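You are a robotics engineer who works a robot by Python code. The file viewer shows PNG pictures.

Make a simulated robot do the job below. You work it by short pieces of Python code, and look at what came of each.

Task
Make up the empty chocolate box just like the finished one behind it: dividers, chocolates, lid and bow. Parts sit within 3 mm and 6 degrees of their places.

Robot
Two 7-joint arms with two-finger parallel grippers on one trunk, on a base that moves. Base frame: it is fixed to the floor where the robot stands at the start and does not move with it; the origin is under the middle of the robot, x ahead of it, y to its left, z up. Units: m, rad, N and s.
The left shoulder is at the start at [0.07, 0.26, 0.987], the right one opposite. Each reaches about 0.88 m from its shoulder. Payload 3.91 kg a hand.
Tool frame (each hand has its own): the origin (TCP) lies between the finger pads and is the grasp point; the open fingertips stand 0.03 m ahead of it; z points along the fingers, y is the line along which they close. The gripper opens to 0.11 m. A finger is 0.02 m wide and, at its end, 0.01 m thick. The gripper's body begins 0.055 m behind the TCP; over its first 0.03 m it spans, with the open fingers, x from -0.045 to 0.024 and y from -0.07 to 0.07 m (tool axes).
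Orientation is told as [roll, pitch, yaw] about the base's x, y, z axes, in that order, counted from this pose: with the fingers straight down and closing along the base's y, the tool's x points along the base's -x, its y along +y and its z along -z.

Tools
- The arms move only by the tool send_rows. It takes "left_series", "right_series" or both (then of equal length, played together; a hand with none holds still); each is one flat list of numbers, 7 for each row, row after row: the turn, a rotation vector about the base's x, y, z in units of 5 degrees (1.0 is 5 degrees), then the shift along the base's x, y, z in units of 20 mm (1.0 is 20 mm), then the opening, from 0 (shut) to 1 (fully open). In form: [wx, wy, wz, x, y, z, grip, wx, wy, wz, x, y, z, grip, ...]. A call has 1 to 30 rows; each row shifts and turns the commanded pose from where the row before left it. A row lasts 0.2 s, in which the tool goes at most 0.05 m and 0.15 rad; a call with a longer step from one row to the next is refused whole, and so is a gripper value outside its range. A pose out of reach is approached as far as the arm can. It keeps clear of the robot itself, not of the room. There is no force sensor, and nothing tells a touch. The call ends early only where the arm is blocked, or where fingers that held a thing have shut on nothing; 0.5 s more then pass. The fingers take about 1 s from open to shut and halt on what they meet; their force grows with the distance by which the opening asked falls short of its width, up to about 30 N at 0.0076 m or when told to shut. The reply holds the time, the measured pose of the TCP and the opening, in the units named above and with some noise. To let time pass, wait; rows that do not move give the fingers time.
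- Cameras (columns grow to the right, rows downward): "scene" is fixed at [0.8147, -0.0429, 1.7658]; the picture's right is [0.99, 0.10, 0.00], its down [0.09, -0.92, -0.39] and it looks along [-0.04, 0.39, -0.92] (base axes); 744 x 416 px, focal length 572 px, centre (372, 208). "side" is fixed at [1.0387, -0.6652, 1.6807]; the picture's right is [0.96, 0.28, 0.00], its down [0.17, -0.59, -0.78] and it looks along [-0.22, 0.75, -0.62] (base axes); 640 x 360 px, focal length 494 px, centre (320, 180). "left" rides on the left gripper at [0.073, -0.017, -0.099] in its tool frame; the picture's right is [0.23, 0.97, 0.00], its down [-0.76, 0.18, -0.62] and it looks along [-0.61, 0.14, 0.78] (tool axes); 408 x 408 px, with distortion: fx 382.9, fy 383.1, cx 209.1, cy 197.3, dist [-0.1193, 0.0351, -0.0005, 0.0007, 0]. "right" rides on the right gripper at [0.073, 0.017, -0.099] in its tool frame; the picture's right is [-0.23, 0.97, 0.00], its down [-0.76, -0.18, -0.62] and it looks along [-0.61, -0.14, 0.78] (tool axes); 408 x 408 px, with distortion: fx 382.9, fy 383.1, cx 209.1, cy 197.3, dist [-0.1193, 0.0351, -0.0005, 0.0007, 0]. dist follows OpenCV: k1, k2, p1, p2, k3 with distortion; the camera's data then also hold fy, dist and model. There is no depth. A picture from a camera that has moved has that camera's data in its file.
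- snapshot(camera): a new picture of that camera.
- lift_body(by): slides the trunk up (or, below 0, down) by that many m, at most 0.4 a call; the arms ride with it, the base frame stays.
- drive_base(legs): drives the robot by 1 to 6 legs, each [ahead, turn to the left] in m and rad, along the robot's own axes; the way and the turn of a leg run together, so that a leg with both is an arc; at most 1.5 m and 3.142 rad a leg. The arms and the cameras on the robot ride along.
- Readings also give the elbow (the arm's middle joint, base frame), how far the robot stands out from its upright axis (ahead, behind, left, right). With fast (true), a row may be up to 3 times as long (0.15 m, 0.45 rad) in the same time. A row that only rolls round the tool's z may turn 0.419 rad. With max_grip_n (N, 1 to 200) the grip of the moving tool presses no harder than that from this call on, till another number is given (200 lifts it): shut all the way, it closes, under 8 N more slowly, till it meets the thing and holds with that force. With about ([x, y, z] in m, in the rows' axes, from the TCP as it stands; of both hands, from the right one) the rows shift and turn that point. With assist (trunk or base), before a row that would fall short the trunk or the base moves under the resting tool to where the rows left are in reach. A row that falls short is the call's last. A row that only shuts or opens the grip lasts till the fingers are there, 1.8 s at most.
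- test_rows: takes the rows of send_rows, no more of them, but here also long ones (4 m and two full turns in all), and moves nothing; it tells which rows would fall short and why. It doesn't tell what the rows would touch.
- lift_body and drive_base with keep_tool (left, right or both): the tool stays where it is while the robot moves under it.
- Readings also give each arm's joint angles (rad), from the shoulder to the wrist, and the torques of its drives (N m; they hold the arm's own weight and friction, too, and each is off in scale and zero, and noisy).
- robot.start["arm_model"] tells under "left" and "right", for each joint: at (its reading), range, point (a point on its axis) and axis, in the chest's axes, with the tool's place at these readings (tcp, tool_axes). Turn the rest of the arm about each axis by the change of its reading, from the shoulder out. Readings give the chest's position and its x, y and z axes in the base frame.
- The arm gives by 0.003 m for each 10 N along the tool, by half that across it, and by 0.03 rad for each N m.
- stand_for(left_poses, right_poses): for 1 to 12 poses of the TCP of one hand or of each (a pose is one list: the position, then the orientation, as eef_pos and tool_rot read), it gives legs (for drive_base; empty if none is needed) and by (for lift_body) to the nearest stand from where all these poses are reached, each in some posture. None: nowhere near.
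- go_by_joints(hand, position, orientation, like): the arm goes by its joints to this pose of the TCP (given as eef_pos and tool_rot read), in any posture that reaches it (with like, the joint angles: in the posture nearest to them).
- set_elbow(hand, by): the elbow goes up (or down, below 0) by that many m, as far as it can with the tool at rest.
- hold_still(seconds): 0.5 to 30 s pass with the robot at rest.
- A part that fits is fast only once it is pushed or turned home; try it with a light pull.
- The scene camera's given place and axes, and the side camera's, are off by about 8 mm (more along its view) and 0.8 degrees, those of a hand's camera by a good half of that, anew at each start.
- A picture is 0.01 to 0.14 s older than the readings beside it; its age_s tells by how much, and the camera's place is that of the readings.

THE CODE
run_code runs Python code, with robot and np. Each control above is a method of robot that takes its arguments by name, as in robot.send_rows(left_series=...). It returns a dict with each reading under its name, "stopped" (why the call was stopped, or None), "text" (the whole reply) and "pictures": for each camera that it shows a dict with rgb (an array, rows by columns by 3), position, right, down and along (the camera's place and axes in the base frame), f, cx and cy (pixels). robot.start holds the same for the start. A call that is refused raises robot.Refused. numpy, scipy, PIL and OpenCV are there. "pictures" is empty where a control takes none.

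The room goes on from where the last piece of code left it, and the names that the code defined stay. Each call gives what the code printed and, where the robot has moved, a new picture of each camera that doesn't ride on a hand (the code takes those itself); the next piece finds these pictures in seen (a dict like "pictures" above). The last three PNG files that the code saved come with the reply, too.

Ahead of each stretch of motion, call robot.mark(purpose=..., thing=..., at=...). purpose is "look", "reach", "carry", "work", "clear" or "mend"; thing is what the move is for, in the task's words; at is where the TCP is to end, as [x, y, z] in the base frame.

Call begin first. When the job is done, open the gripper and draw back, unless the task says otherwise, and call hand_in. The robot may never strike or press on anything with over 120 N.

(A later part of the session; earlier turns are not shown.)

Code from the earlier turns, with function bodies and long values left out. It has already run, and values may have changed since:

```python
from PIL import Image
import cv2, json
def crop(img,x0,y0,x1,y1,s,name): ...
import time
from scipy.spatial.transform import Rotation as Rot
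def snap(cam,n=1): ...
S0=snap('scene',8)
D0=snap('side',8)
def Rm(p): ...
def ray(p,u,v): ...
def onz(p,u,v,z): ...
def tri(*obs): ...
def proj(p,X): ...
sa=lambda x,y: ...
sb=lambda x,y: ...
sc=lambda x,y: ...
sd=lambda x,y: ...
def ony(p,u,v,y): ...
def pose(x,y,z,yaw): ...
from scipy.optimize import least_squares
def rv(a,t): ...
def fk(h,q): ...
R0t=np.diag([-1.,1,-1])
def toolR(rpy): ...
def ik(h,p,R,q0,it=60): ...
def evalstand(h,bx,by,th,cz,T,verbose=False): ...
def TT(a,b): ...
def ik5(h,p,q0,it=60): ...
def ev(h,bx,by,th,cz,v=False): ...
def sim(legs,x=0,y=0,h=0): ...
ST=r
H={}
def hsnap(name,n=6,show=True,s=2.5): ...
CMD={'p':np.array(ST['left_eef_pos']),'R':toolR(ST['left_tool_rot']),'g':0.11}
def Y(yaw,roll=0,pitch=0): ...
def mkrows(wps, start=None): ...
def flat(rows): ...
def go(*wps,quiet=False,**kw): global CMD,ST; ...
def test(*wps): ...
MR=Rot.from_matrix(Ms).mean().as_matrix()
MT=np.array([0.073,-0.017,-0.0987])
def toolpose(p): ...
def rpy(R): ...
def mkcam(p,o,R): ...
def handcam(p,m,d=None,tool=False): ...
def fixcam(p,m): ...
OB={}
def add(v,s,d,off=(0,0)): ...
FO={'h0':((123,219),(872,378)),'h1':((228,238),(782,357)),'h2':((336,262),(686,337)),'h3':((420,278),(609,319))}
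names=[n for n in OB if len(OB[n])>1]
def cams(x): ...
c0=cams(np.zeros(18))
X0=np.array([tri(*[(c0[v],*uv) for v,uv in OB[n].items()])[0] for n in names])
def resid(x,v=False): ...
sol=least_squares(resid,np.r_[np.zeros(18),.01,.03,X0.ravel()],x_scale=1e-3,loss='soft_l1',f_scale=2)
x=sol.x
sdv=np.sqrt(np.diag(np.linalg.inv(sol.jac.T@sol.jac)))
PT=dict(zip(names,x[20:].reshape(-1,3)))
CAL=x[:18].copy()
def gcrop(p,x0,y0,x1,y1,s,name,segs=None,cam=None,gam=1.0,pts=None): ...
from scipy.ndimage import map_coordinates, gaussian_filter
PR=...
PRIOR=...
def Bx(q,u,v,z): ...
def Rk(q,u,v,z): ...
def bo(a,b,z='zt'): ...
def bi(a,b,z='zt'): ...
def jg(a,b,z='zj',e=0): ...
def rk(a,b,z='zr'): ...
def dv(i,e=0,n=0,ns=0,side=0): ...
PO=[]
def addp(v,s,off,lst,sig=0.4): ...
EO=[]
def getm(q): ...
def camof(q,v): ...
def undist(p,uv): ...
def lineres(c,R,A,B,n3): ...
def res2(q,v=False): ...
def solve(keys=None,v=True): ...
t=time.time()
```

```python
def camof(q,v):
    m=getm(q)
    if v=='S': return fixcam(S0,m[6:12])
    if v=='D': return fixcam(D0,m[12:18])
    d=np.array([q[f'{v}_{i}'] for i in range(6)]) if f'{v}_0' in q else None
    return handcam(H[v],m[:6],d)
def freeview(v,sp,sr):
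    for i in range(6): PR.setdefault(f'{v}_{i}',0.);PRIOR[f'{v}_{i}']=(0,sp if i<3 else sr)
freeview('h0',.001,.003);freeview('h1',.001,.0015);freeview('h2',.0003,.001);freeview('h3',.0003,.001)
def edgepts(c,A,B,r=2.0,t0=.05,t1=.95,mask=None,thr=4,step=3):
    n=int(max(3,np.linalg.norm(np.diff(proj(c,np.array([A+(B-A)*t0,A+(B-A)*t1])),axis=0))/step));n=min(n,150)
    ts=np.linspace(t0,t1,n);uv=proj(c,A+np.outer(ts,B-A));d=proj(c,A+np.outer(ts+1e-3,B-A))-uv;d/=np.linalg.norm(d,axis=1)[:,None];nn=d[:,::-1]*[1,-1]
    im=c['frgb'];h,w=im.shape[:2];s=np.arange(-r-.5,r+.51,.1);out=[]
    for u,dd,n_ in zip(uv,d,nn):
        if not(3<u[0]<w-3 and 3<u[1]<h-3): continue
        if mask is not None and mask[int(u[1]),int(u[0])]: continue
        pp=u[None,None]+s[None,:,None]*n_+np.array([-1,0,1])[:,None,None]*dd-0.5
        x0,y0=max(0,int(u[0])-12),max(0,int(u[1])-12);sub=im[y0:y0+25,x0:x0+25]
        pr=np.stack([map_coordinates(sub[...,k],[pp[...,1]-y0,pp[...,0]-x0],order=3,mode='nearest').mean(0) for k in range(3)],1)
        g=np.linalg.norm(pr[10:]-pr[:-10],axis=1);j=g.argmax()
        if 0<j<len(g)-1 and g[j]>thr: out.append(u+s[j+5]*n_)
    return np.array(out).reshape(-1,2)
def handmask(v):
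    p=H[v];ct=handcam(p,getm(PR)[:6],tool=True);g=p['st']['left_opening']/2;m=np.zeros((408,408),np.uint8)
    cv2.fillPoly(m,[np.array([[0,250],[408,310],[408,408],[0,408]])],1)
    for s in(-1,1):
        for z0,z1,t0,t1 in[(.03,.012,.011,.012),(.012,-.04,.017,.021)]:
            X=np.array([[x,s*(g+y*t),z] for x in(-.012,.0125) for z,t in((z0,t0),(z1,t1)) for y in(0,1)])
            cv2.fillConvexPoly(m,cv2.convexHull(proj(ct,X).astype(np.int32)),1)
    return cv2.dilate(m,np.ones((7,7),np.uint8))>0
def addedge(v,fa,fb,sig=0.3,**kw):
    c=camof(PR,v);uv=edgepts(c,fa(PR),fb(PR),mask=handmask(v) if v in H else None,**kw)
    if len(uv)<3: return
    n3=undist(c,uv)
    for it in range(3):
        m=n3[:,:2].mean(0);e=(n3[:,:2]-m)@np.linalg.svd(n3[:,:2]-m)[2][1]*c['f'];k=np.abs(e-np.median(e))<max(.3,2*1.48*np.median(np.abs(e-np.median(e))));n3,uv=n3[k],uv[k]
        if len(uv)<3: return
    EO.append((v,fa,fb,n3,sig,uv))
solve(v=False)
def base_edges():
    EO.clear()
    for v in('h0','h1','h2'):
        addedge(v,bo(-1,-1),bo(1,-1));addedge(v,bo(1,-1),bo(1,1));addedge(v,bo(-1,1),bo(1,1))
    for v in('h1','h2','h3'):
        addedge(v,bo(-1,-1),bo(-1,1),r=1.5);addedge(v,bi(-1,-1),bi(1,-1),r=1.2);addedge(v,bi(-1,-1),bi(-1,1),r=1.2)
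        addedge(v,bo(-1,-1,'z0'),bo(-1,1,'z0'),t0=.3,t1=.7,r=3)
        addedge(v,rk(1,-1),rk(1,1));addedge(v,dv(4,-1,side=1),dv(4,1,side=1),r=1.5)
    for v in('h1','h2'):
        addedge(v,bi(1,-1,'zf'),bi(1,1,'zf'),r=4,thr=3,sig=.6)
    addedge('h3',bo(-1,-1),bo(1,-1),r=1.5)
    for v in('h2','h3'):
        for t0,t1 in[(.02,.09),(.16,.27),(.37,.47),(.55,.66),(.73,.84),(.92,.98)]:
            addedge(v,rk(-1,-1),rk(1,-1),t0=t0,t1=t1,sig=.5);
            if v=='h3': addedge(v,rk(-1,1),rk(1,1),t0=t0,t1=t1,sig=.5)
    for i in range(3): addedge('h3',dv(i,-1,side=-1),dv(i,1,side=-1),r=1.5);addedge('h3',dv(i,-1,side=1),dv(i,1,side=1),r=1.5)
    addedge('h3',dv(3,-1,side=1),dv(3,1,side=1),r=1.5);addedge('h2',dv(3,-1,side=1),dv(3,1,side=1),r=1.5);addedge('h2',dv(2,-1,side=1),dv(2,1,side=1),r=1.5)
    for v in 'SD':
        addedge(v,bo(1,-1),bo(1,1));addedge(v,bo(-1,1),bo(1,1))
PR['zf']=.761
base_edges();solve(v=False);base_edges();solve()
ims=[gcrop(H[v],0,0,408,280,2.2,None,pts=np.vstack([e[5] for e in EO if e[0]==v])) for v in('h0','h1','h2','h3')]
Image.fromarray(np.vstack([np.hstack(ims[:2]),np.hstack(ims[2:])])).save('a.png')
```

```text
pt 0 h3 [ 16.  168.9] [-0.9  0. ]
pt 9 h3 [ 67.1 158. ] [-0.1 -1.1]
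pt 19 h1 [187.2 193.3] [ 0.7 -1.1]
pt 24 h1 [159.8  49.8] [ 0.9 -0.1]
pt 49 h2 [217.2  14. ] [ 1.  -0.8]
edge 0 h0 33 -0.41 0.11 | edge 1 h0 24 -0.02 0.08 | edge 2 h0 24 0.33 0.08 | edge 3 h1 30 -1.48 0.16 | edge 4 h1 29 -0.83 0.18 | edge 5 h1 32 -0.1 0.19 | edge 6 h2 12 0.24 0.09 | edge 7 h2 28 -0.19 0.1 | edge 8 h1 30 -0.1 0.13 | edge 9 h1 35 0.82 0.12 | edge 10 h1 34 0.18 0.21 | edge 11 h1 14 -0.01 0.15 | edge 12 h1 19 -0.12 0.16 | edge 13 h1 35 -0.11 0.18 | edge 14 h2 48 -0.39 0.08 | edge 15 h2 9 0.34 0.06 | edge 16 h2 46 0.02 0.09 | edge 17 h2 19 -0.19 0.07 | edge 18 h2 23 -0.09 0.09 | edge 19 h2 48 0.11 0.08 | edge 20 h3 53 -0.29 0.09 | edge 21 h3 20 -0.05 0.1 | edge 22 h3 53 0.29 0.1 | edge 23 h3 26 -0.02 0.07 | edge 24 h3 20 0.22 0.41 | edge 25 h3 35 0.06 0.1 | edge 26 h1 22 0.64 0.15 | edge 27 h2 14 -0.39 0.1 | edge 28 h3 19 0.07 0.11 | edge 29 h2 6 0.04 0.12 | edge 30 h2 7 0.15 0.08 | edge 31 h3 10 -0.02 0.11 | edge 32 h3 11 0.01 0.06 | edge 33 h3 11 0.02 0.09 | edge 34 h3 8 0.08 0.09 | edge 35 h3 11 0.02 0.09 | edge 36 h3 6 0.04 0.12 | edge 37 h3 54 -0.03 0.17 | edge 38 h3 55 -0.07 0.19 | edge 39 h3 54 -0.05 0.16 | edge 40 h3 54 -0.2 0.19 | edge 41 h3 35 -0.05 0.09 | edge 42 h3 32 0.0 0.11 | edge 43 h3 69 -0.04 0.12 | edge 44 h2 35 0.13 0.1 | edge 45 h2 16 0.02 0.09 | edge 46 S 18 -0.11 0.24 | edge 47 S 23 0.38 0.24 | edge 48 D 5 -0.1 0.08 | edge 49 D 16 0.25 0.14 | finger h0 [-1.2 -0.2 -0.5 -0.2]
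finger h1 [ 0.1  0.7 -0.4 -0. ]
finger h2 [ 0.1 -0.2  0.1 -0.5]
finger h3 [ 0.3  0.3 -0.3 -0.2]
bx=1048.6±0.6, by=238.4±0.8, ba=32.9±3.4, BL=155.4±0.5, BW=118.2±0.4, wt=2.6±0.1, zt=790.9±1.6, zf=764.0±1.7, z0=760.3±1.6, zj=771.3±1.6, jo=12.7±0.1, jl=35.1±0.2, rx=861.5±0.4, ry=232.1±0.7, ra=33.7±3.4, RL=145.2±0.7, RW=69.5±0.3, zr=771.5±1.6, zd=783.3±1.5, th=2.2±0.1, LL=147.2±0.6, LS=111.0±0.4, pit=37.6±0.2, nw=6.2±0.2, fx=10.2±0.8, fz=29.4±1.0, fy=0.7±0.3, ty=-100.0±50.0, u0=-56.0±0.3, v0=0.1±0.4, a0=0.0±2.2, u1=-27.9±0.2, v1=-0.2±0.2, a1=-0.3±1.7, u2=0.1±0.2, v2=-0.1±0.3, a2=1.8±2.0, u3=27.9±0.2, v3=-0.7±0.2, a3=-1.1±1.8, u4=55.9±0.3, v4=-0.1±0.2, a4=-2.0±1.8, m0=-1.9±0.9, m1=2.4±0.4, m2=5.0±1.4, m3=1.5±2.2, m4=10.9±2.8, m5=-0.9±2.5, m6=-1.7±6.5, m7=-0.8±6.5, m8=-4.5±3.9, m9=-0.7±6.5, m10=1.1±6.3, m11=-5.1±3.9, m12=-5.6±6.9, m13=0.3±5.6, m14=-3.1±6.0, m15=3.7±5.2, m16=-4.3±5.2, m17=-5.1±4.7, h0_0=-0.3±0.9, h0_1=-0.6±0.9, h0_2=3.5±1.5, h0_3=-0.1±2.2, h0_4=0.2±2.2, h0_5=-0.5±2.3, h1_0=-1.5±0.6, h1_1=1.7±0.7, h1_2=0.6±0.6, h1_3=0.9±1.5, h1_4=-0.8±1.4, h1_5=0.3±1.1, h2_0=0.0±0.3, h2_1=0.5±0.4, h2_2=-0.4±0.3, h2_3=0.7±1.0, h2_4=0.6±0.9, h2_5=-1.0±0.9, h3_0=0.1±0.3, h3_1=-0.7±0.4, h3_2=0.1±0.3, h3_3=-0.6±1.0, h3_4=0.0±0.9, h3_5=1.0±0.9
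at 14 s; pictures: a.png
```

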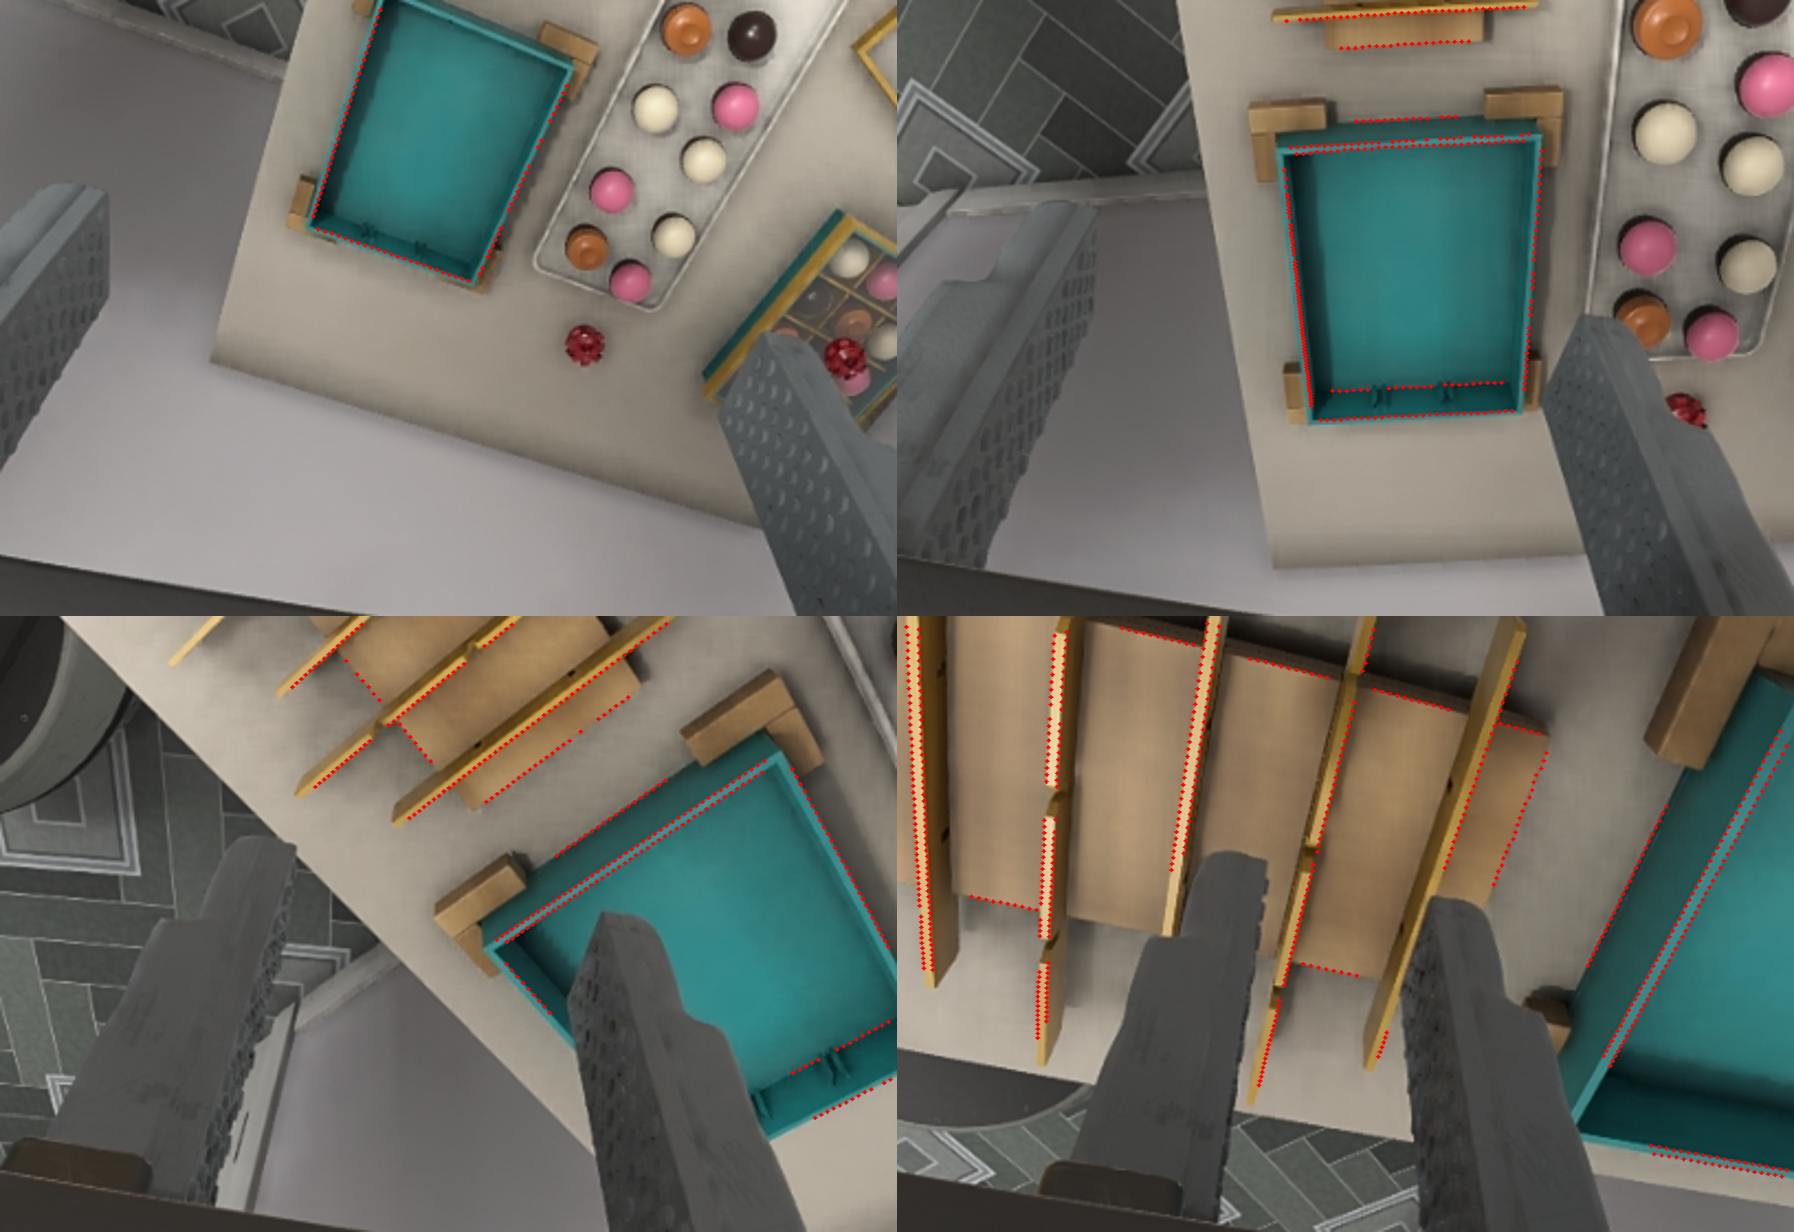

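```python
def edgepts(c,A,B,r=2.0,t0=.05,t1=.95,mask=None,thr=4,step=3,w=None,toward=None):
    # w: colour weights; toward: 3D direction in which w.rgb rises
    n=int(max(3,np.linalg.norm(np.diff(proj(c,np.array([A+(B-A)*t0,A+(B-A)*t1])),axis=0))/step));n=min(n,150)
    ts=np.linspace(t0,t1,n);X=A+np.outer(ts,B-A);uv=proj(c,X);d=proj(c,X+1e-3*(B-A))-uv;d/=np.linalg.norm(d,axis=1)[:,None];nn=d[:,::-1]*[1,-1]
    if toward is not None: nn*=np.sign(((proj(c,X+1e-3*np.array(toward))-uv)*nn).sum(1))[:,None]
    im=c['frgb'];h,wd=im.shape[:2];s=np.arange(-r-.5,r+.51,.1);out=[]
    if w is not None: im=(im@np.array(w,float))[...,None]
    for u,dd,n_ in zip(uv,d,nn):
        if not(3<u[0]<wd-3 and 3<u[1]<h-3): continue
        if mask is not None and mask[int(u[1]),int(u[0])]: continue
        pp=u[None,None]+s[None,:,None]*n_+np.array([-1,0,1])[:,None,None]*dd-0.5
        x0,y0=max(0,int(u[0])-14),max(0,int(u[1])-14);sub=im[y0:y0+29,x0:x0+29]
        pr=np.stack([map_coordinates(sub[...,k],[pp[...,1]-y0,pp[...,0]-x0],order=3,mode='nearest').mean(0) for k in range(im.shape[2])],1)
        g=pr[10:]-pr[:-10];g=g[:,0] if toward is not None else np.linalg.norm(g,axis=1);j=g.argmax()
        if 0<j<len(g)-1 and g[j]>thr: out.append(u+s[j+5]*n_)
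    return np.array(out).reshape(-1,2)
SIDES={'F':((-1,-1),(1,-1),(0,-1,0)),'B':((-1,1),(1,1),(0,1,0)),'L':((-1,-1),(-1,1),(-1,0,0)),'R':((1,-1),(1,1),(1,0,0))}
def box_edges(v,r=4,inner=True,sides='FBLR'):
    c=camof(PR,v)
    for k in sides:
        a,b,o=SIDES[k];o=np.array(o);outside=(c['position']-(bo(*a)(PR)+bo(*b)(PR))/2)@o
        if outside<-0.003: addedge(v,bo(*a),bo(*b),r=r,w=(1,-.5,0),toward=o,t0=.2,t1=.8)
        elif outside>0.03 and inner: addedge(v,bo(*a),bo(*b),r=min(r,3),w=(0,1,0),toward=-o)
        if inner: addedge(v,bi(*a),bi(*b),r=min(r,2),w=(-.5,1,0),toward=o)
def base_edges():
    EO.clear()
    for v in('h1','h2','h3'): box_edges(v)
    for v in('h0','S'): box_edges(v,inner=False)
    box_edges('D',inner=False,sides='B')
    for v in('h1','h2','h3'):
        addedge(v,bo(-1,-1,'z0'),bo(-1,1,'z0'),t0=.3,t1=.7,r=3)
        addedge(v,rk(1,-1),rk(1,1),w=(1,0,-1),toward=(-1,0,0));addedge(v,dv(4,-1,side=1),dv(4,1,side=1),r=1.5)
    for v in('h1','h2'):
        addedge(v,bi(1,-1,'zf'),bi(1,1,'zf'),r=4,thr=3,sig=.6)
    for v in('h2','h3'):
        for t0,t1 in[(.02,.09),(.16,.27),(.37,.47),(.55,.66),(.73,.84),(.92,.98)]:
            addedge(v,rk(-1,-1),rk(1,-1),t0=t0,t1=t1,sig=.5);
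            if v=='h3': addedge(v,rk(-1,1),rk(1,1),t0=t0,t1=t1,sig=.5)
    for i in range(3): addedge('h3',dv(i,-1,side=-1),dv(i,1,side=-1),r=1.5);addedge('h3',dv(i,-1,side=1),dv(i,1,side=1),r=1.5)
    addedge('h3',dv(3,-1,side=1),dv(3,1,side=1),r=1.5);addedge('h2',dv(3,-1,side=1),dv(3,1,side=1),r=1.5);addedge('h2',dv(2,-1,side=1),dv(2,1,side=1),r=1.5)
base_edges();solve(v=False);base_edges();solve()
```

```text
pt 0 h3 [ 16.  168.9] [-0.9  0. ]
pt 9 h3 [ 67.1 158. ] [-0.2 -1.1]
pt 49 h2 [217.2  14. ] [ 1.  -0.8]
pt 51 h2 [174.4  49. ] [ 0.9 -0.3]
pt 54 h0 [216.4 129.2] [-2.1  0.7]
pt 55 h0 [139.6 103.6] [-2.6 -0. ]
pt 68 S [570.2 325. ] [-0.3  1.9]
edge 0 h1 23 0.14 0.1 | edge 1 h1 35 0.19 0.12 | edge 2 h1 19 -0.78 0.15 | edge 3 h1 34 0.33 0.13 | edge 4 h1 29 -0.03 0.12 | edge 5 h1 34 -0.21 0.17 | edge 6 h1 19 0.06 0.13 | edge 7 h1 26 -0.07 0.12 | edge 8 h2 5 -0.05 0.05 | edge 9 h2 9 0.24 0.05 | edge 10 h2 20 -0.63 0.06 | edge 11 h2 29 0.43 0.1 | edge 12 h2 49 -0.04 0.09 | edge 13 h2 46 -0.22 0.1 | edge 14 h2 12 0.11 0.07 | edge 15 h2 13 -0.06 0.08 | edge 16 h3 18 -0.22 0.09 | edge 17 h3 20 0.24 0.09 | edge 18 h3 52 0.23 0.1 | edge 19 h3 53 -0.12 0.1 | edge 20 h0 19 0.19 0.13 | edge 21 h0 14 0.13 0.08 | edge 22 S 13 0.4 0.21 | edge 23 S 13 0.03 0.81 | edge 24 D 7 0.25 0.1 | edge 25 h1 15 -0.04 0.16 | edge 26 h1 21 0.06 0.1 | edge 27 h1 30 0.01 0.13 | edge 28 h2 20 -0.07 0.07 | edge 29 h2 28 0.02 0.07 | edge 30 h2 48 0.1 0.09 | edge 31 h3 27 0.05 0.08 | edge 32 h3 20 0.1 0.06 | edge 33 h3 36 0.01 0.09 | edge 34 h1 21 0.09 0.14 | edge 35 h2 14 -0.05 0.11 | edge 36 h2 7 0.01 0.14 | edge 37 h2 7 0.2 0.1 | edge 38 h3 10 -0.09 0.12 | edge 39 h3 11 -0.03 0.06 | edge 40 h3 11 -0.0 0.08 | edge 41 h3 8 0.17 0.11 | edge 42 h3 11 0.04 0.09 | edge 43 h3 6 0.07 0.12 | edge 44 h3 54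 -0.03 0.16 | edge 45 h3 53 -0.09 0.19 | edge 46 h3 53 -0.05 0.16 | edge 47 h3 59 -0.19 0.19 | edge 48 h3 35 -0.03 0.09 | edge 49 h3 33 0.0 0.1 | edge 50 h3 69 -0.02 0.12 | edge 51 h2 35 0.12 0.1 | edge 52 h2 16 -0.0 0.09 | finger h0 [-1.4 -0.2 -0.6 -0.3]
finger h1 [ 0.1  0.7 -0.4 -0.1]
finger h2 [ 0.2 -0.2  0.1 -0.5]
finger h3 [ 0.4  0.3 -0.3 -0.2]
bx=1050.4±0.6, by=238.2±0.8, ba=33.6±3.4, BL=157.5±0.5, BW=120.1±0.4, wt=3.1±0.1, zt=789.5±1.6, zf=762.3±1.7, z0=759.2±1.6, zj=769.3±1.6, jo=12.4±0.1, jl=35.5±0.2, rx=861.8±0.5, ry=231.9±0.7, ra=34.2±3.4, RL=146.1±0.7, RW=69.8±0.3, zr=770.3±1.6, zd=782.3±1.5, th=2.2±0.1, LL=148.0±0.6, LS=111.5±0.4, pit=37.8±0.2, nw=6.3±0.2, fx=10.3±0.9, fz=29.5±1.0, fy=0.7±0.3, ty=-100.0±50.0, u0=-56.2±0.3, v0=0.1±0.4, a0=-0.4±2.2, u1=-28.1±0.2, v1=-0.1±0.2, a1=-0.5±1.7, u2=0.0±0.2, v2=-0.1±0.3, a2=1.3±2.0, u3=28.0±0.2, v3=-0.7±0.2, a3=-1.0±1.7, u4=56.1±0.3, v4=-0.1±0.2, a4=-1.6±1.8, m0=-1.7±0.9, m1=2.0±0.4, m2=5.2±1.4, m3=0.1±2.2, m4=12.9±2.7, m5=-0.2±2.5, m6=-1.4±6.5, m7=-2.0±6.6, m8=-2.7±3.9, m9=-0.6±6.5, m10=0.8±6.3, m11=-6.4±4.0, m12=-4.5±7.0, m13=-3.0±5.9, m14=-2.9±6.5, m15=4.6±5.3, m16=-4.3±5.4, m17=-4.6±4.8, h0_0=0.1±0.9, h0_1=0.7±0.9, h0_2=0.3±1.0, h0_3=3.6±2.5, h0_4=-0.0±2.1, h0_5=-1.5±2.7, h1_0=-0.9±0.5, h1_1=1.0±0.6, h1_2=0.1±0.6, h1_3=0.7±1.4, h1_4=0.2±1.3, h1_5=1.0±1.1, h2_0=-0.2±0.3, h2_1=0.3±0.3, h2_2=0.1±0.3, h2_3=0.4±1.0, h2_4=0.3±0.9, h2_5=-1.2±0.9, h3_0=0.3±0.3, h3_1=-0.6±0.4, h3_2=-0.1±0.3, h3_3=-0.5±1.0, h3_4=0.1±0.9, h3_5=0.9±0.9
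at 14 s; pictures: none, as the robot has not moved
```

```python
def hsnap(name,n=6,show=True,s=2.5):
    last=None
    for i in range(12):
        q=robot.snapshot(camera='left')['pictures']['left']
        if last is not None and np.allclose(q['position'],last,atol=1e-6): break
        last=q['position']
    p=snap('left',n);p['st']={k:v for k,v in ST.items() if k not in('pictures','text')};p['cmd']=dict(CMD);H[name]=p
    t,R=toolpose(p);print(name,'settle',i,'tool',t,rpy(R).round(2),'vs cmd mm',((t-CMD['p'])*1000).round(1))
    if show: crop(p['rgb'],0,0,408,320,s,name+'.png')
    return p
CMD['p']=CMD['p']+[0,0,-.0025]
c=dv(3)(PR);print(c)
yawR=np.degrees(PR['ra'])
robot.mark(purpose='reach',thing='long divider',at=[c[0],c[1],.803])
go(([c[0],c[1],.82],yawR-90,.018,.02));p=hsnap('h4')
def divsegs(q): return [(dv(i,-1,side=s)(q),dv(i,1,side=s)(q)) for i in range(5) for s in(-1,1)]+[(dv(i,0,n,ns,-3)(q),dv(i,0,n,ns,3)(q)) for i in(1,3) for n in(-1,0,1) for ns in(-1,1)]+[(rk(*a)(q),rk(*b)(q)) for a,b,o in SIDES.values()]
def boxsegs(q): return [(f(*a)(q),f(*b)(q)) for f in(bo,bi) for a,b,o in SIDES.values()]
gcrop(p,0,0,408,300,3.5,'h4.png',divsegs(PR)+boxsegs(PR),camof(PR,'h4'));
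```

```text
[0.8898 0.2321 0.7823]
t 14.8 pos [0.8891, 0.2319, 0.8203] err mm [-0.7 -0.2  0.3] rot [  0.06  -0.23 -87.95] open 0.0185 q [1.756, 1.056, -2.168, 2.084, -1.141, -0.126, 0.836] tq [16.57, -2.02, 5.39, 1.89, 0.22, -0.09, 0.03] cz 1.1643
h4 settle 1 tool [0.8907 0.2325 0.8211] [  0.09  -0.08 -87.8 ] vs cmd mm [1.  0.4 1.1]
at 15 s; pictures: scene, side, h4.png
```

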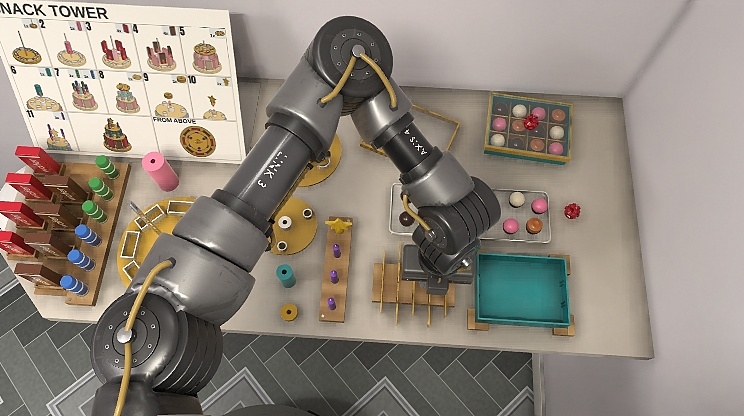

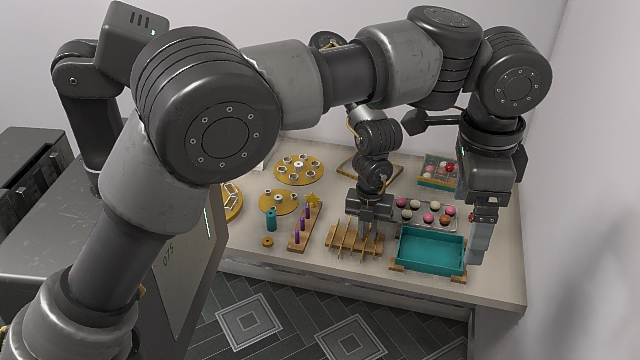

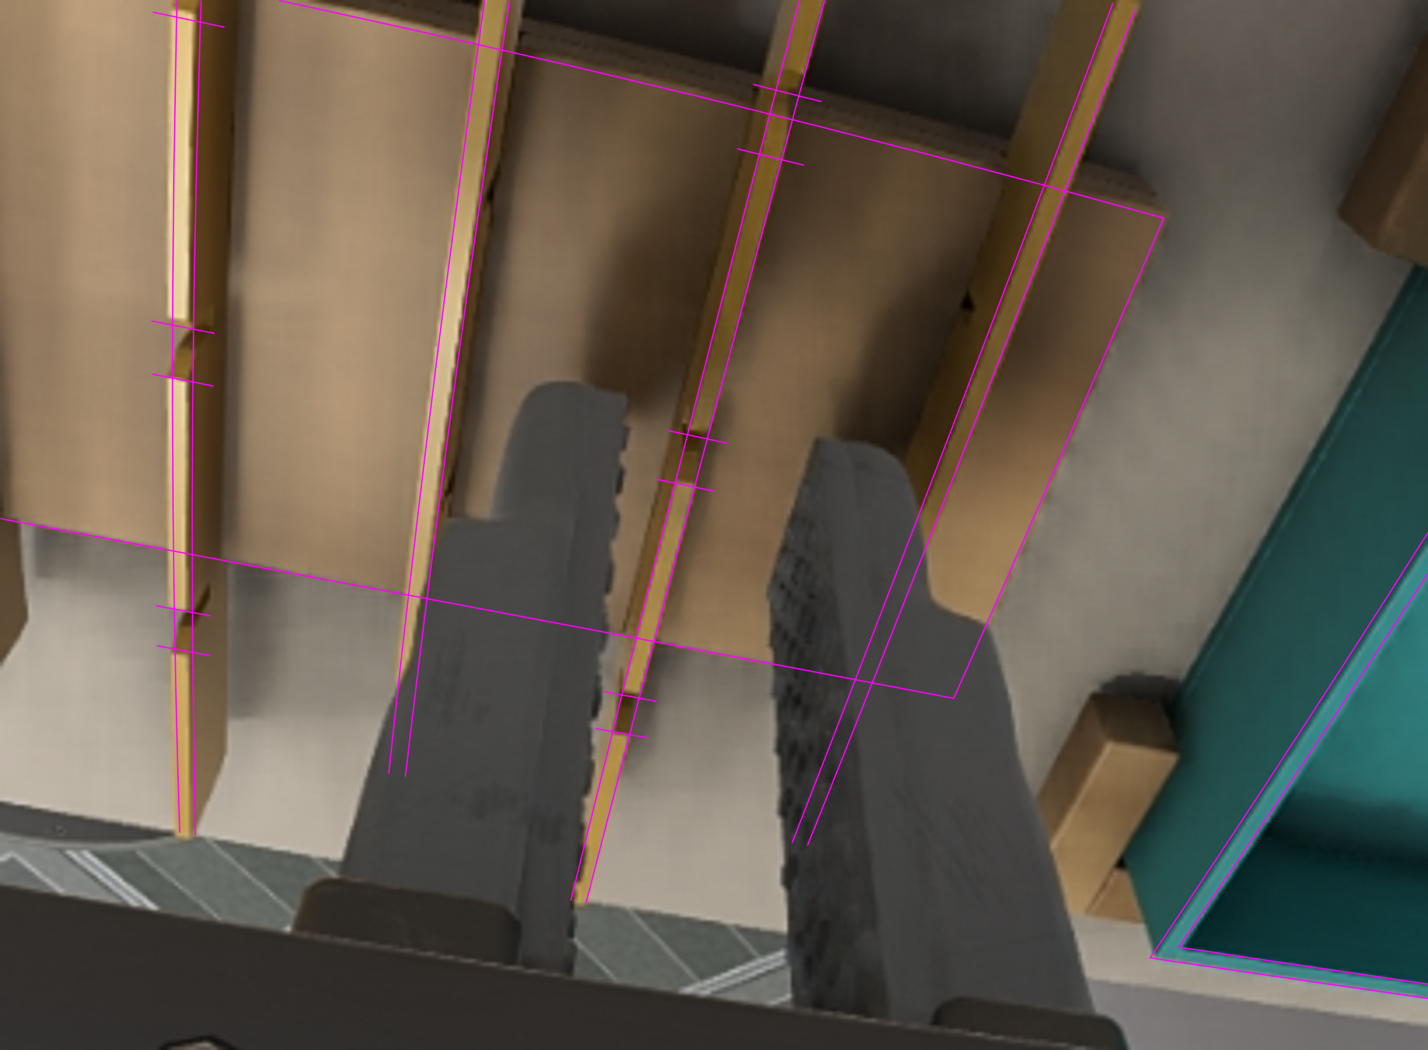

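```python
def freeview(v,sp=.0005,sr=.0012):
    p=H[v];t,R=toolpose(p);d=np.r_[(np.array(p['st']['left_eef_pos'])-t)/2,Rot.from_matrix(toolR(p['st']['left_tool_rot'])@R.T).as_rotvec()/2]
    for i in range(6): PR.setdefault(f'{v}_{i}',d[i]);PRIOR[f'{v}_{i}']=(d[i],sp if i<3 else sr)
def truetool(v):
    t,R=toolpose(H[v]);d=np.array([PR[f'{v}_{i}'] for i in range(6)]);return t+d[:3],Rot.from_rotvec(d[3:]).as_matrix()@R
for v in H: freeview(v)
PO[:]=[o for o in PO if o[0]!='h0']
addp('h4',3.5,(0,0),[(dv(1,0,1,-1),(184,11)),(dv(1,0,0,1),(179,321)),(dv(1,0,0,-1),(178,379)),(dv(1,0,-1,1),(181,610)),(dv(1,0,-1,-1),(181,654)),(dv(1,-1),(184,838)),(dv(3,0,0,-1),(684,484)),(dv(3,0,-1,1),(633,692)),(dv(3,0,-1,-1),(622,735)),(dv(3,0,0,1),(700,431)),(rk(1,1),(1168,214))])
FO['h4']=((627/1.4,395/1.4),(817/1.4,437/1.4))
PRIOR['pit']=(.038,.0002);PRIOR['BL']=(.158,.0004);PRIOR['BW']=(.120,.0004)
solve(v=False)
box_edges('h4',r=2)
addedge('h4',rk(1,-1),rk(1,1),w=(1,0,-1),toward=(-1,0,0))
for i in (1,2,3,4): addedge('h4',dv(i,-1,side=1),dv(i,1,side=1),r=1.5)
for i in (1,2): addedge('h4',dv(i,-1,side=-1),dv(i,1,side=-1),r=1.5)
solve()
for v in ('h2','h3','h4'): t,R=truetool(v);print(v,t,rpy(R))
print(CMD['p'],dv(3)(PR),np.degrees(PR['ra']+PR['a3']))
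```

```text
pt 0 h3 [ 16.  168.9] [-0.9  0. ]
pt 14 h3 [208.9  26.7] [ 0.1 -1.8]
pt 49 h2 [217.2  14. ] [ 1.5 -1. ]
pt 51 h2 [174.4  49. ] [ 1.1 -0.4]
pt 65 S [570.2 325. ] [-0.2  1.9]
pt 84 h4 [180.9 197.7] [-0.6  1. ]
edge 0 h1 23 0.14 0.09 | edge 1 h1 35 0.15 0.12 | edge 2 h1 19 -0.81 0.15 | edge 3 h1 34 0.34 0.13 | edge 4 h1 29 -0.05 0.12 | edge 5 h1 34 -0.18 0.18 | edge 6 h1 19 0.05 0.13 | edge 7 h1 26 -0.12 0.13 | edge 8 h2 5 -0.02 0.05 | edge 9 h2 9 0.21 0.05 | edge 10 h2 20 -0.65 0.06 | edge 11 h2 29 0.46 0.1 | edge 12 h2 49 -0.05 0.08 | edge 13 h2 46 -0.18 0.09 | edge 14 h2 12 0.14 0.07 | edge 15 h2 13 -0.08 0.07 | edge 16 h3 18 -0.18 0.09 | edge 17 h3 20 0.21 0.09 | edge 18 h3 52 0.19 0.09 | edge 19 h3 53 -0.07 0.11 | edge 20 h0 19 0.07 0.12 | edge 21 h0 14 0.02 0.07 | edge 22 S 13 0.4 0.2 | edge 23 S 13 0.02 0.81 | edge 24 D 7 0.24 0.1 | edge 25 h1 15 -0.02 0.16 | edge 26 h1 21 0.07 0.1 | edge 27 h1 30 0.02 0.13 | edge 28 h2 20 -0.06 0.07 | edge 29 h2 28 0.02 0.06 | edge 30 h2 48 0.07 0.09 | edge 31 h3 27 0.04 0.07 | edge 32 h3 20 0.09 0.06 | edge 33 h3 36 0.02 0.09 | edge 34 h1 21 0.08 0.13 | edge 35 h2 14 -0.05 0.11 | edge 36 h2 7 0.01 0.14 | edge 37 h2 7 0.2 0.1 | edge 38 h3 10 -0.09 0.12 | edge 39 h3 11 -0.04 0.06 | edge 40 h3 11 -0.03 0.08 | edge 41 h3 8 0.17 0.11 | edge 42 h3 11 -0.01 0.09 | edge 43 h3 6 0.01 0.12 | edge 44 h3 54 -0.08 0.16 | edge 45 h3 53 -0.03 0.2 | edge 46 h3 53 -0.09 0.15 | edge 47 h3 59 -0.13 0.19 | edge 48 h3 35 -0.08 0.08 | edge 49 h3 33 0.06 0.1 | edge 50 h3 69 0.02 0.13 | edge 51 h2 35 0.08 0.1 | edge 52 h2 16 0.04 0.08 | edge 53 h4 7 -0.21 0.08 | edge 54 h4 16 0.22 0.14 | edge 55 h4 48 0.04 0.06 | edge 56 h4 43 -0.06 0.1 | edge 57 h4 30 0.05 0.1 | edge 58 h4 77 -0.25 0.2 | edge 59 h4 34 -0.04 0.15 | edge 60 h4 69 -0.07 0.13 |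 edge 61 h4 35 0.02 0.1 | edge 62 h4 62 -0.04 0.13 | edge 63 h4 34 -0.0 0.17 | finger h0 [-1.3 -0.2 -0.6 -0.5]
finger h1 [ 0.2  0.7 -0.4 -0.3]
finger h2 [ 0.2 -0.3  0.2 -0.7]
finger h3 [ 0.5  0.2 -0.2 -0.3]
finger h4 [-0.2  0.8  0.   0.3]
bx=1050.3±0.5, by=238.5±0.8, ba=33.1±3.4, BL=157.6±0.3, BW=120.1±0.2, wt=3.0±0.1, zt=789.9±1.4, zf=762.6±1.5, z0=759.6±1.5, zj=769.6±1.5, jo=12.4±0.1, jl=35.5±0.2, rx=861.6±0.4, ry=232.4±0.6, ra=33.3±3.4, RL=146.0±0.6, RW=69.8±0.2, zr=770.6±1.4, zd=782.7±1.4, th=2.2±0.0, LL=148.3±0.5, LS=111.5±0.3, pit=37.9±0.1, nw=6.6±0.1, fx=10.6±0.7, fz=29.5±1.0, fy=0.7±0.2, ty=-100.0±50.0, u0=-56.1±0.3, v0=0.2±0.4, a0=-0.3±2.2, u1=-28.0±0.2, v1=-0.1±0.2, a1=-0.5±1.4, u2=0.0±0.2, v2=-0.0±0.3, a2=0.7±1.8, u3=28.0±0.2, v3=-0.5±0.2, a3=-0.4±1.5, u4=56.1±0.3, v4=-0.1±0.2, a4=-1.2±1.7, m0=-1.3±0.7, m1=1.8±0.4, m2=5.2±1.3, m3=-1.3±1.7, m4=14.3±2.5, m5=0.6±2.5, m6=-1.5±6.5, m7=-1.8±6.6, m8=-2.1±3.5, m9=-0.2±6.5, m10=0.9±6.3, m11=-5.6±4.0, m12=-4.6±7.0, m13=-3.0±5.7, m14=-2.8±6.4, m15=5.1±5.3, m16=-4.1±5.4, m17=-3.8±4.7, h0_0=-0.0±0.5, h0_1=1.1±0.5, h0_2=0.6±0.5, h0_3=1.6±1.2, h0_4=0.4±1.0, h0_5=0.7±1.2, h1_0=-1.2±0.4, h1_1=1.1±0.4, h1_2=0.1±0.4, h1_3=0.5±1.1, h1_4=0.1±1.0, h1_5=0.7±0.9, h2_0=-0.4±0.3, h2_1=0.8±0.3, h2_2=0.2±0.3, h2_3=-0.9±1.1, h2_4=1.1±1.0, h2_5=-2.1±1.0, h3_0=0.2±0.4, h3_1=-0.4±0.3, h3_2=0.0±0.3, h3_3=-0.5±1.1, h3_4=1.3±1.0, h3_5=0.2±0.9, h4_0=-0.0±0.4, h4_1=-0.7±0.4, h4_2=-1.1±0.3, h4_3=-0.8±1.1, h4_4=-0.6±1.1, h4_5=-0.8±0.8
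h2 [0.8952 0.219  0.9577] [ -0.3403   0.0367 -50.2558]
h3 [0.8933 0.2427 0.8574] [  0.1019  -0.1071 -87.2699]
h4 [0.8907 0.2318 0.8201] [  0.1155  -0.1226 -87.8503]
[0.8898 0.2321 0.82  ] [0.8896 0.2328 0.7827] 1.8886119601765523
at 15 s; pictures: none, as the robot has not moved
```

```python
yawR=np.degrees(PR['ra'])
go(([.8891,.2330,.8032],yawR-90.1,.016,.01))
go((None,None,0));p=hsnap('h5',show=False)
gcrop(p,0,0,408,300,3.5,'h5.png',divsegs(PR)+boxsegs(PR),camof(PR,'h5'));
```

```text
t 15.8 pos [0.8894, 0.232, 0.8046] err mm [ 0.3 -1.   1.4] rot [  0.11  -0.23 -88.41] open 0.0156 q [1.712, 1.051, -2.171, 2.061, -1.108, -0.155, 0.806] tq [15.8, -1.47, 5.74, 1.81, 0.03, -0.04, 0.1] cz 1.1642
t 16.6 pos [0.8894, 0.2323, 0.8043] err mm [ 0.3 -0.7  1.1] rot [  0.11  -0.23 -88.41] open 0.0017 q [1.71, 1.051, -2.171, 2.059, -1.108, -0.155, 0.805] tq [16.53, -1.79, 5.48, 1.49, 0.02, -0.05, 0.07] cz 1.1642
h5 settle 1 tool [0.8906 0.2321 0.8033] [  0.21  -0.22 -88.34] vs cmd mm [ 1.5 -0.9  0.1]
at 17 s; pictures: scene, side, h5.png
```

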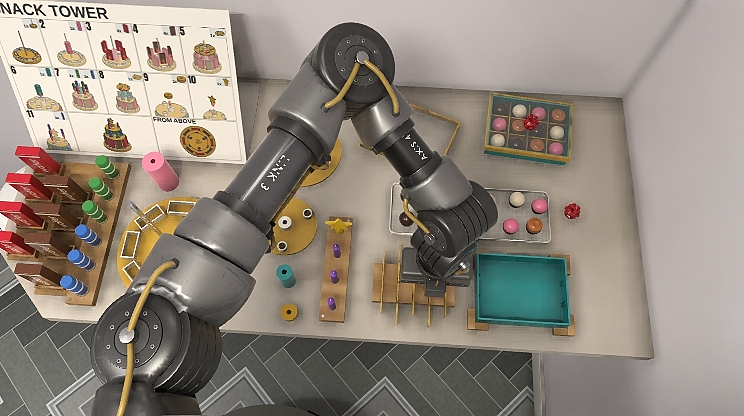

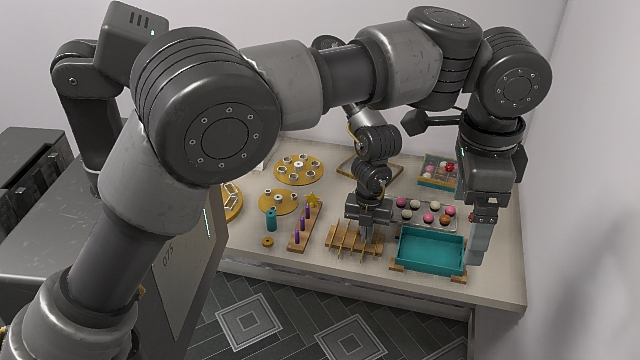

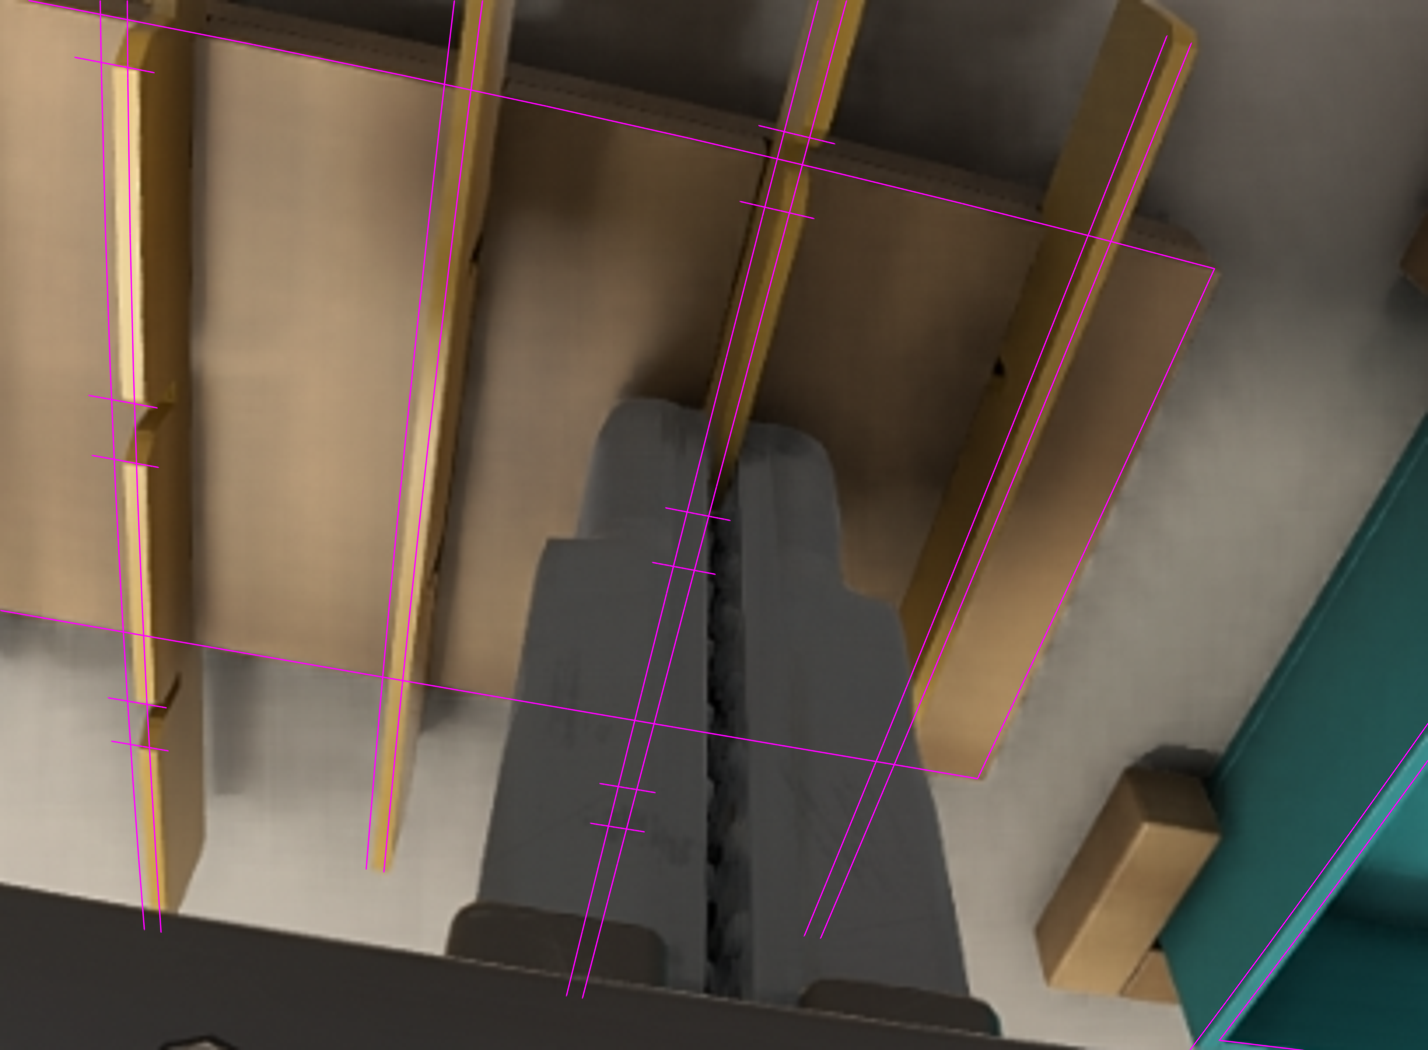

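```python
def locate(v,verbose=True):
    keys=[f'{v}_{i}' for i in range(6)];po=[o for o in PO if o[0]==v];eo=[o for o in EO if o[0]==v]
    XP=[o[1](PR) for o in po];XE=[(o[1](PR),o[2](PR)) for o in eo];m=getm(PR)[:6]
    def f(x,vb=False):
        c=handcam(H[v],m,x);R=Rm(c);out=[]
        for X,o in zip(XP,po): out+=list((proj(c,X)[0]-o[2])/o[3])
        es=[]
        for (A,B),o in zip(XE,eo): e=lineres(c,R,A,B,o[3]);out+=list(e/o[4]/np.sqrt(max(1,len(e)/3)));es.append((len(e),round(float(e.mean()),2)))
        if vb: print('edges',es)
        return np.r_[out,[(x[i]-PRIOR[k][0])/PRIOR[k][1] for i,k in enumerate(keys)]]
    s=least_squares(f,[PR[k] for k in keys],x_scale=1e-3,loss='soft_l1',f_scale=1);PR.update(zip(keys,s.x))
    t,R=truetool(v)
    if verbose: f(s.x,True);print(v,'true tool',t,rpy(R).round(2),'vs cmd',((t-H[v]['cmd']['p'])*1000).round(1),'vs prior',((s.x-[PRIOR[k][0] for k in keys])*1000).round(1))
    return t,R
def clearv(v): EO[:]=[o for o in EO if o[0]!=v]
def rack_edges(v,ids,r=2):
    addedge(v,rk(1,-1),rk(1,1),w=(1,0,-1),toward=(-1,0,0),r=r);addedge(v,rk(-1,-1),rk(-1,1),w=(1,0,-1),toward=(1,0,0),r=r)
    for t0,t1 in[(.02,.08),(.17,.25),(.37,.45),(.55,.63),(.75,.83),(.93,.98)]:
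        addedge(v,rk(-1,-1),rk(1,-1),t0=t0,t1=t1,sig=.5,r=r,w=(0,0,1),toward=(0,-1,0));addedge(v,rk(-1,1),rk(1,1),t0=t0,t1=t1,sig=.5,r=r,w=(1,0,0),toward=(0,-1,0))
    if r<=2:
        for i in ids:
            for s in(-1,1): addedge(v,dv(i,-1,side=s),dv(i,1,side=s),r=1.5,thr=10)
v='h5';freeview(v)
addp(v,3.5,(0,0),[(dv(1,0,1,-1),(124,68)),(dv(1,0,0,1),(132,402)),(dv(1,0,0,-1),(135,463)),(dv(1,0,-1,1),(146,705)),(dv(1,0,-1,-1),(148,749)),(dv(2,-1),(380,873)),(rk(1,1),(1220,271)),(rk(1,-1),(985,780))])
locate(v);clearv(v);rack_edges(v,(1,2,4));box_edges(v,r=2);t,R=locate(v)
FO['h5']=((705/1.4,409/1.4),(750/1.4,418/1.4));del FO['h5']
GR=R.T@(dv(3)(PR)-t);print('divider top centre in tool',GR)
```

```text
edges []
h5 true tool [0.8898 0.2321 0.8034] [  0.16  -0.19 -88.39] vs cmd [ 0.7 -0.9  0.2] vs prior [-0.2 -0.1 -0.4  0.6  0.  -0.3]
edges [(44, 0.03), (6, 0.96), (5, 0.9), (12, -0.09), (8, -0.31), (11, -0.18), (6, 0.13), (78, 0.24), (75, 0.04), (71, -0.04), (65, -0.14), (41, 0.07), (41, -0.01), (12, 0.16), (41, -0.09), (35, -0.11)]
h5 true tool [0.8897 0.2322 0.8035] [  0.2   -0.06 -88.34] vs cmd [ 0.6 -0.8  0.3] vs prior [-0.3 -0.  -0.3  3.  -0.5  0.5]
divider top centre in tool [ 0.0007 -0.0002  0.0208]
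at 17 s; pictures: none, as the robot has not moved
```

```python
yawB=np.degrees(PR['ba'])
tg=Bx(PR,0,.019,PR['zd'])-Y(yawB)@np.array([GR[0],0,GR[2]]);print(tg)
robot.mark(purpose='carry',thing='long divider',at=list(tg))
p0=CMD['p']
W=[(p0+[0,0,.02],None,None,.01),(p0+[0,0,.045],None,None,.025),([tg[0]-.01,tg[1],.85],yawB,None),([tg[0],tg[1],.837],None,None,.012)]
test(*W);go(*W);p=hsnap('h6',show=False)
def heldsegs(v,L,G):
    t,R=truetool(v);return [(t+R@(G+[-L/2,s*.0011,0]),t+R@(G+[L/2,s*.0011,0])) for s in(-1,1)]+[(t+R@(G+[.038+s*.0033,-.003,0]),t+R@(G+[.038+s*.0033,.003,0])) for s in(-1,1)]
freeview('h6')
gcrop(p,0,0,408,300,3.5,'h6.png',boxsegs(PR)+heldsegs('h6',.149,GR*[1,0,1]),camof(PR,'h6'),gam=.8);
```

```text
[1.0503 0.2576 0.8035]
every row is in reach
t 20.4 pos [1.0505, 0.256, 0.8369] err mm [ 0.2 -1.6 -0.1] rot [0.   0.06 1.78] open 0.0017 q [1.679, 0.754, -2.021, 1.424, -1.208, 0.133, 2.107] tq [22.8, -0.87, 5.87, -0.41, 0.12, -0.08, 0.07] cz 1.1642
h6 settle 1 tool [1.0515 0.2563 0.8392] [-0.06 -0.07  1.81] vs cmd mm [ 1.2 -1.2  2.2]
at 20 s; pictures: scene, side, h6.png
```

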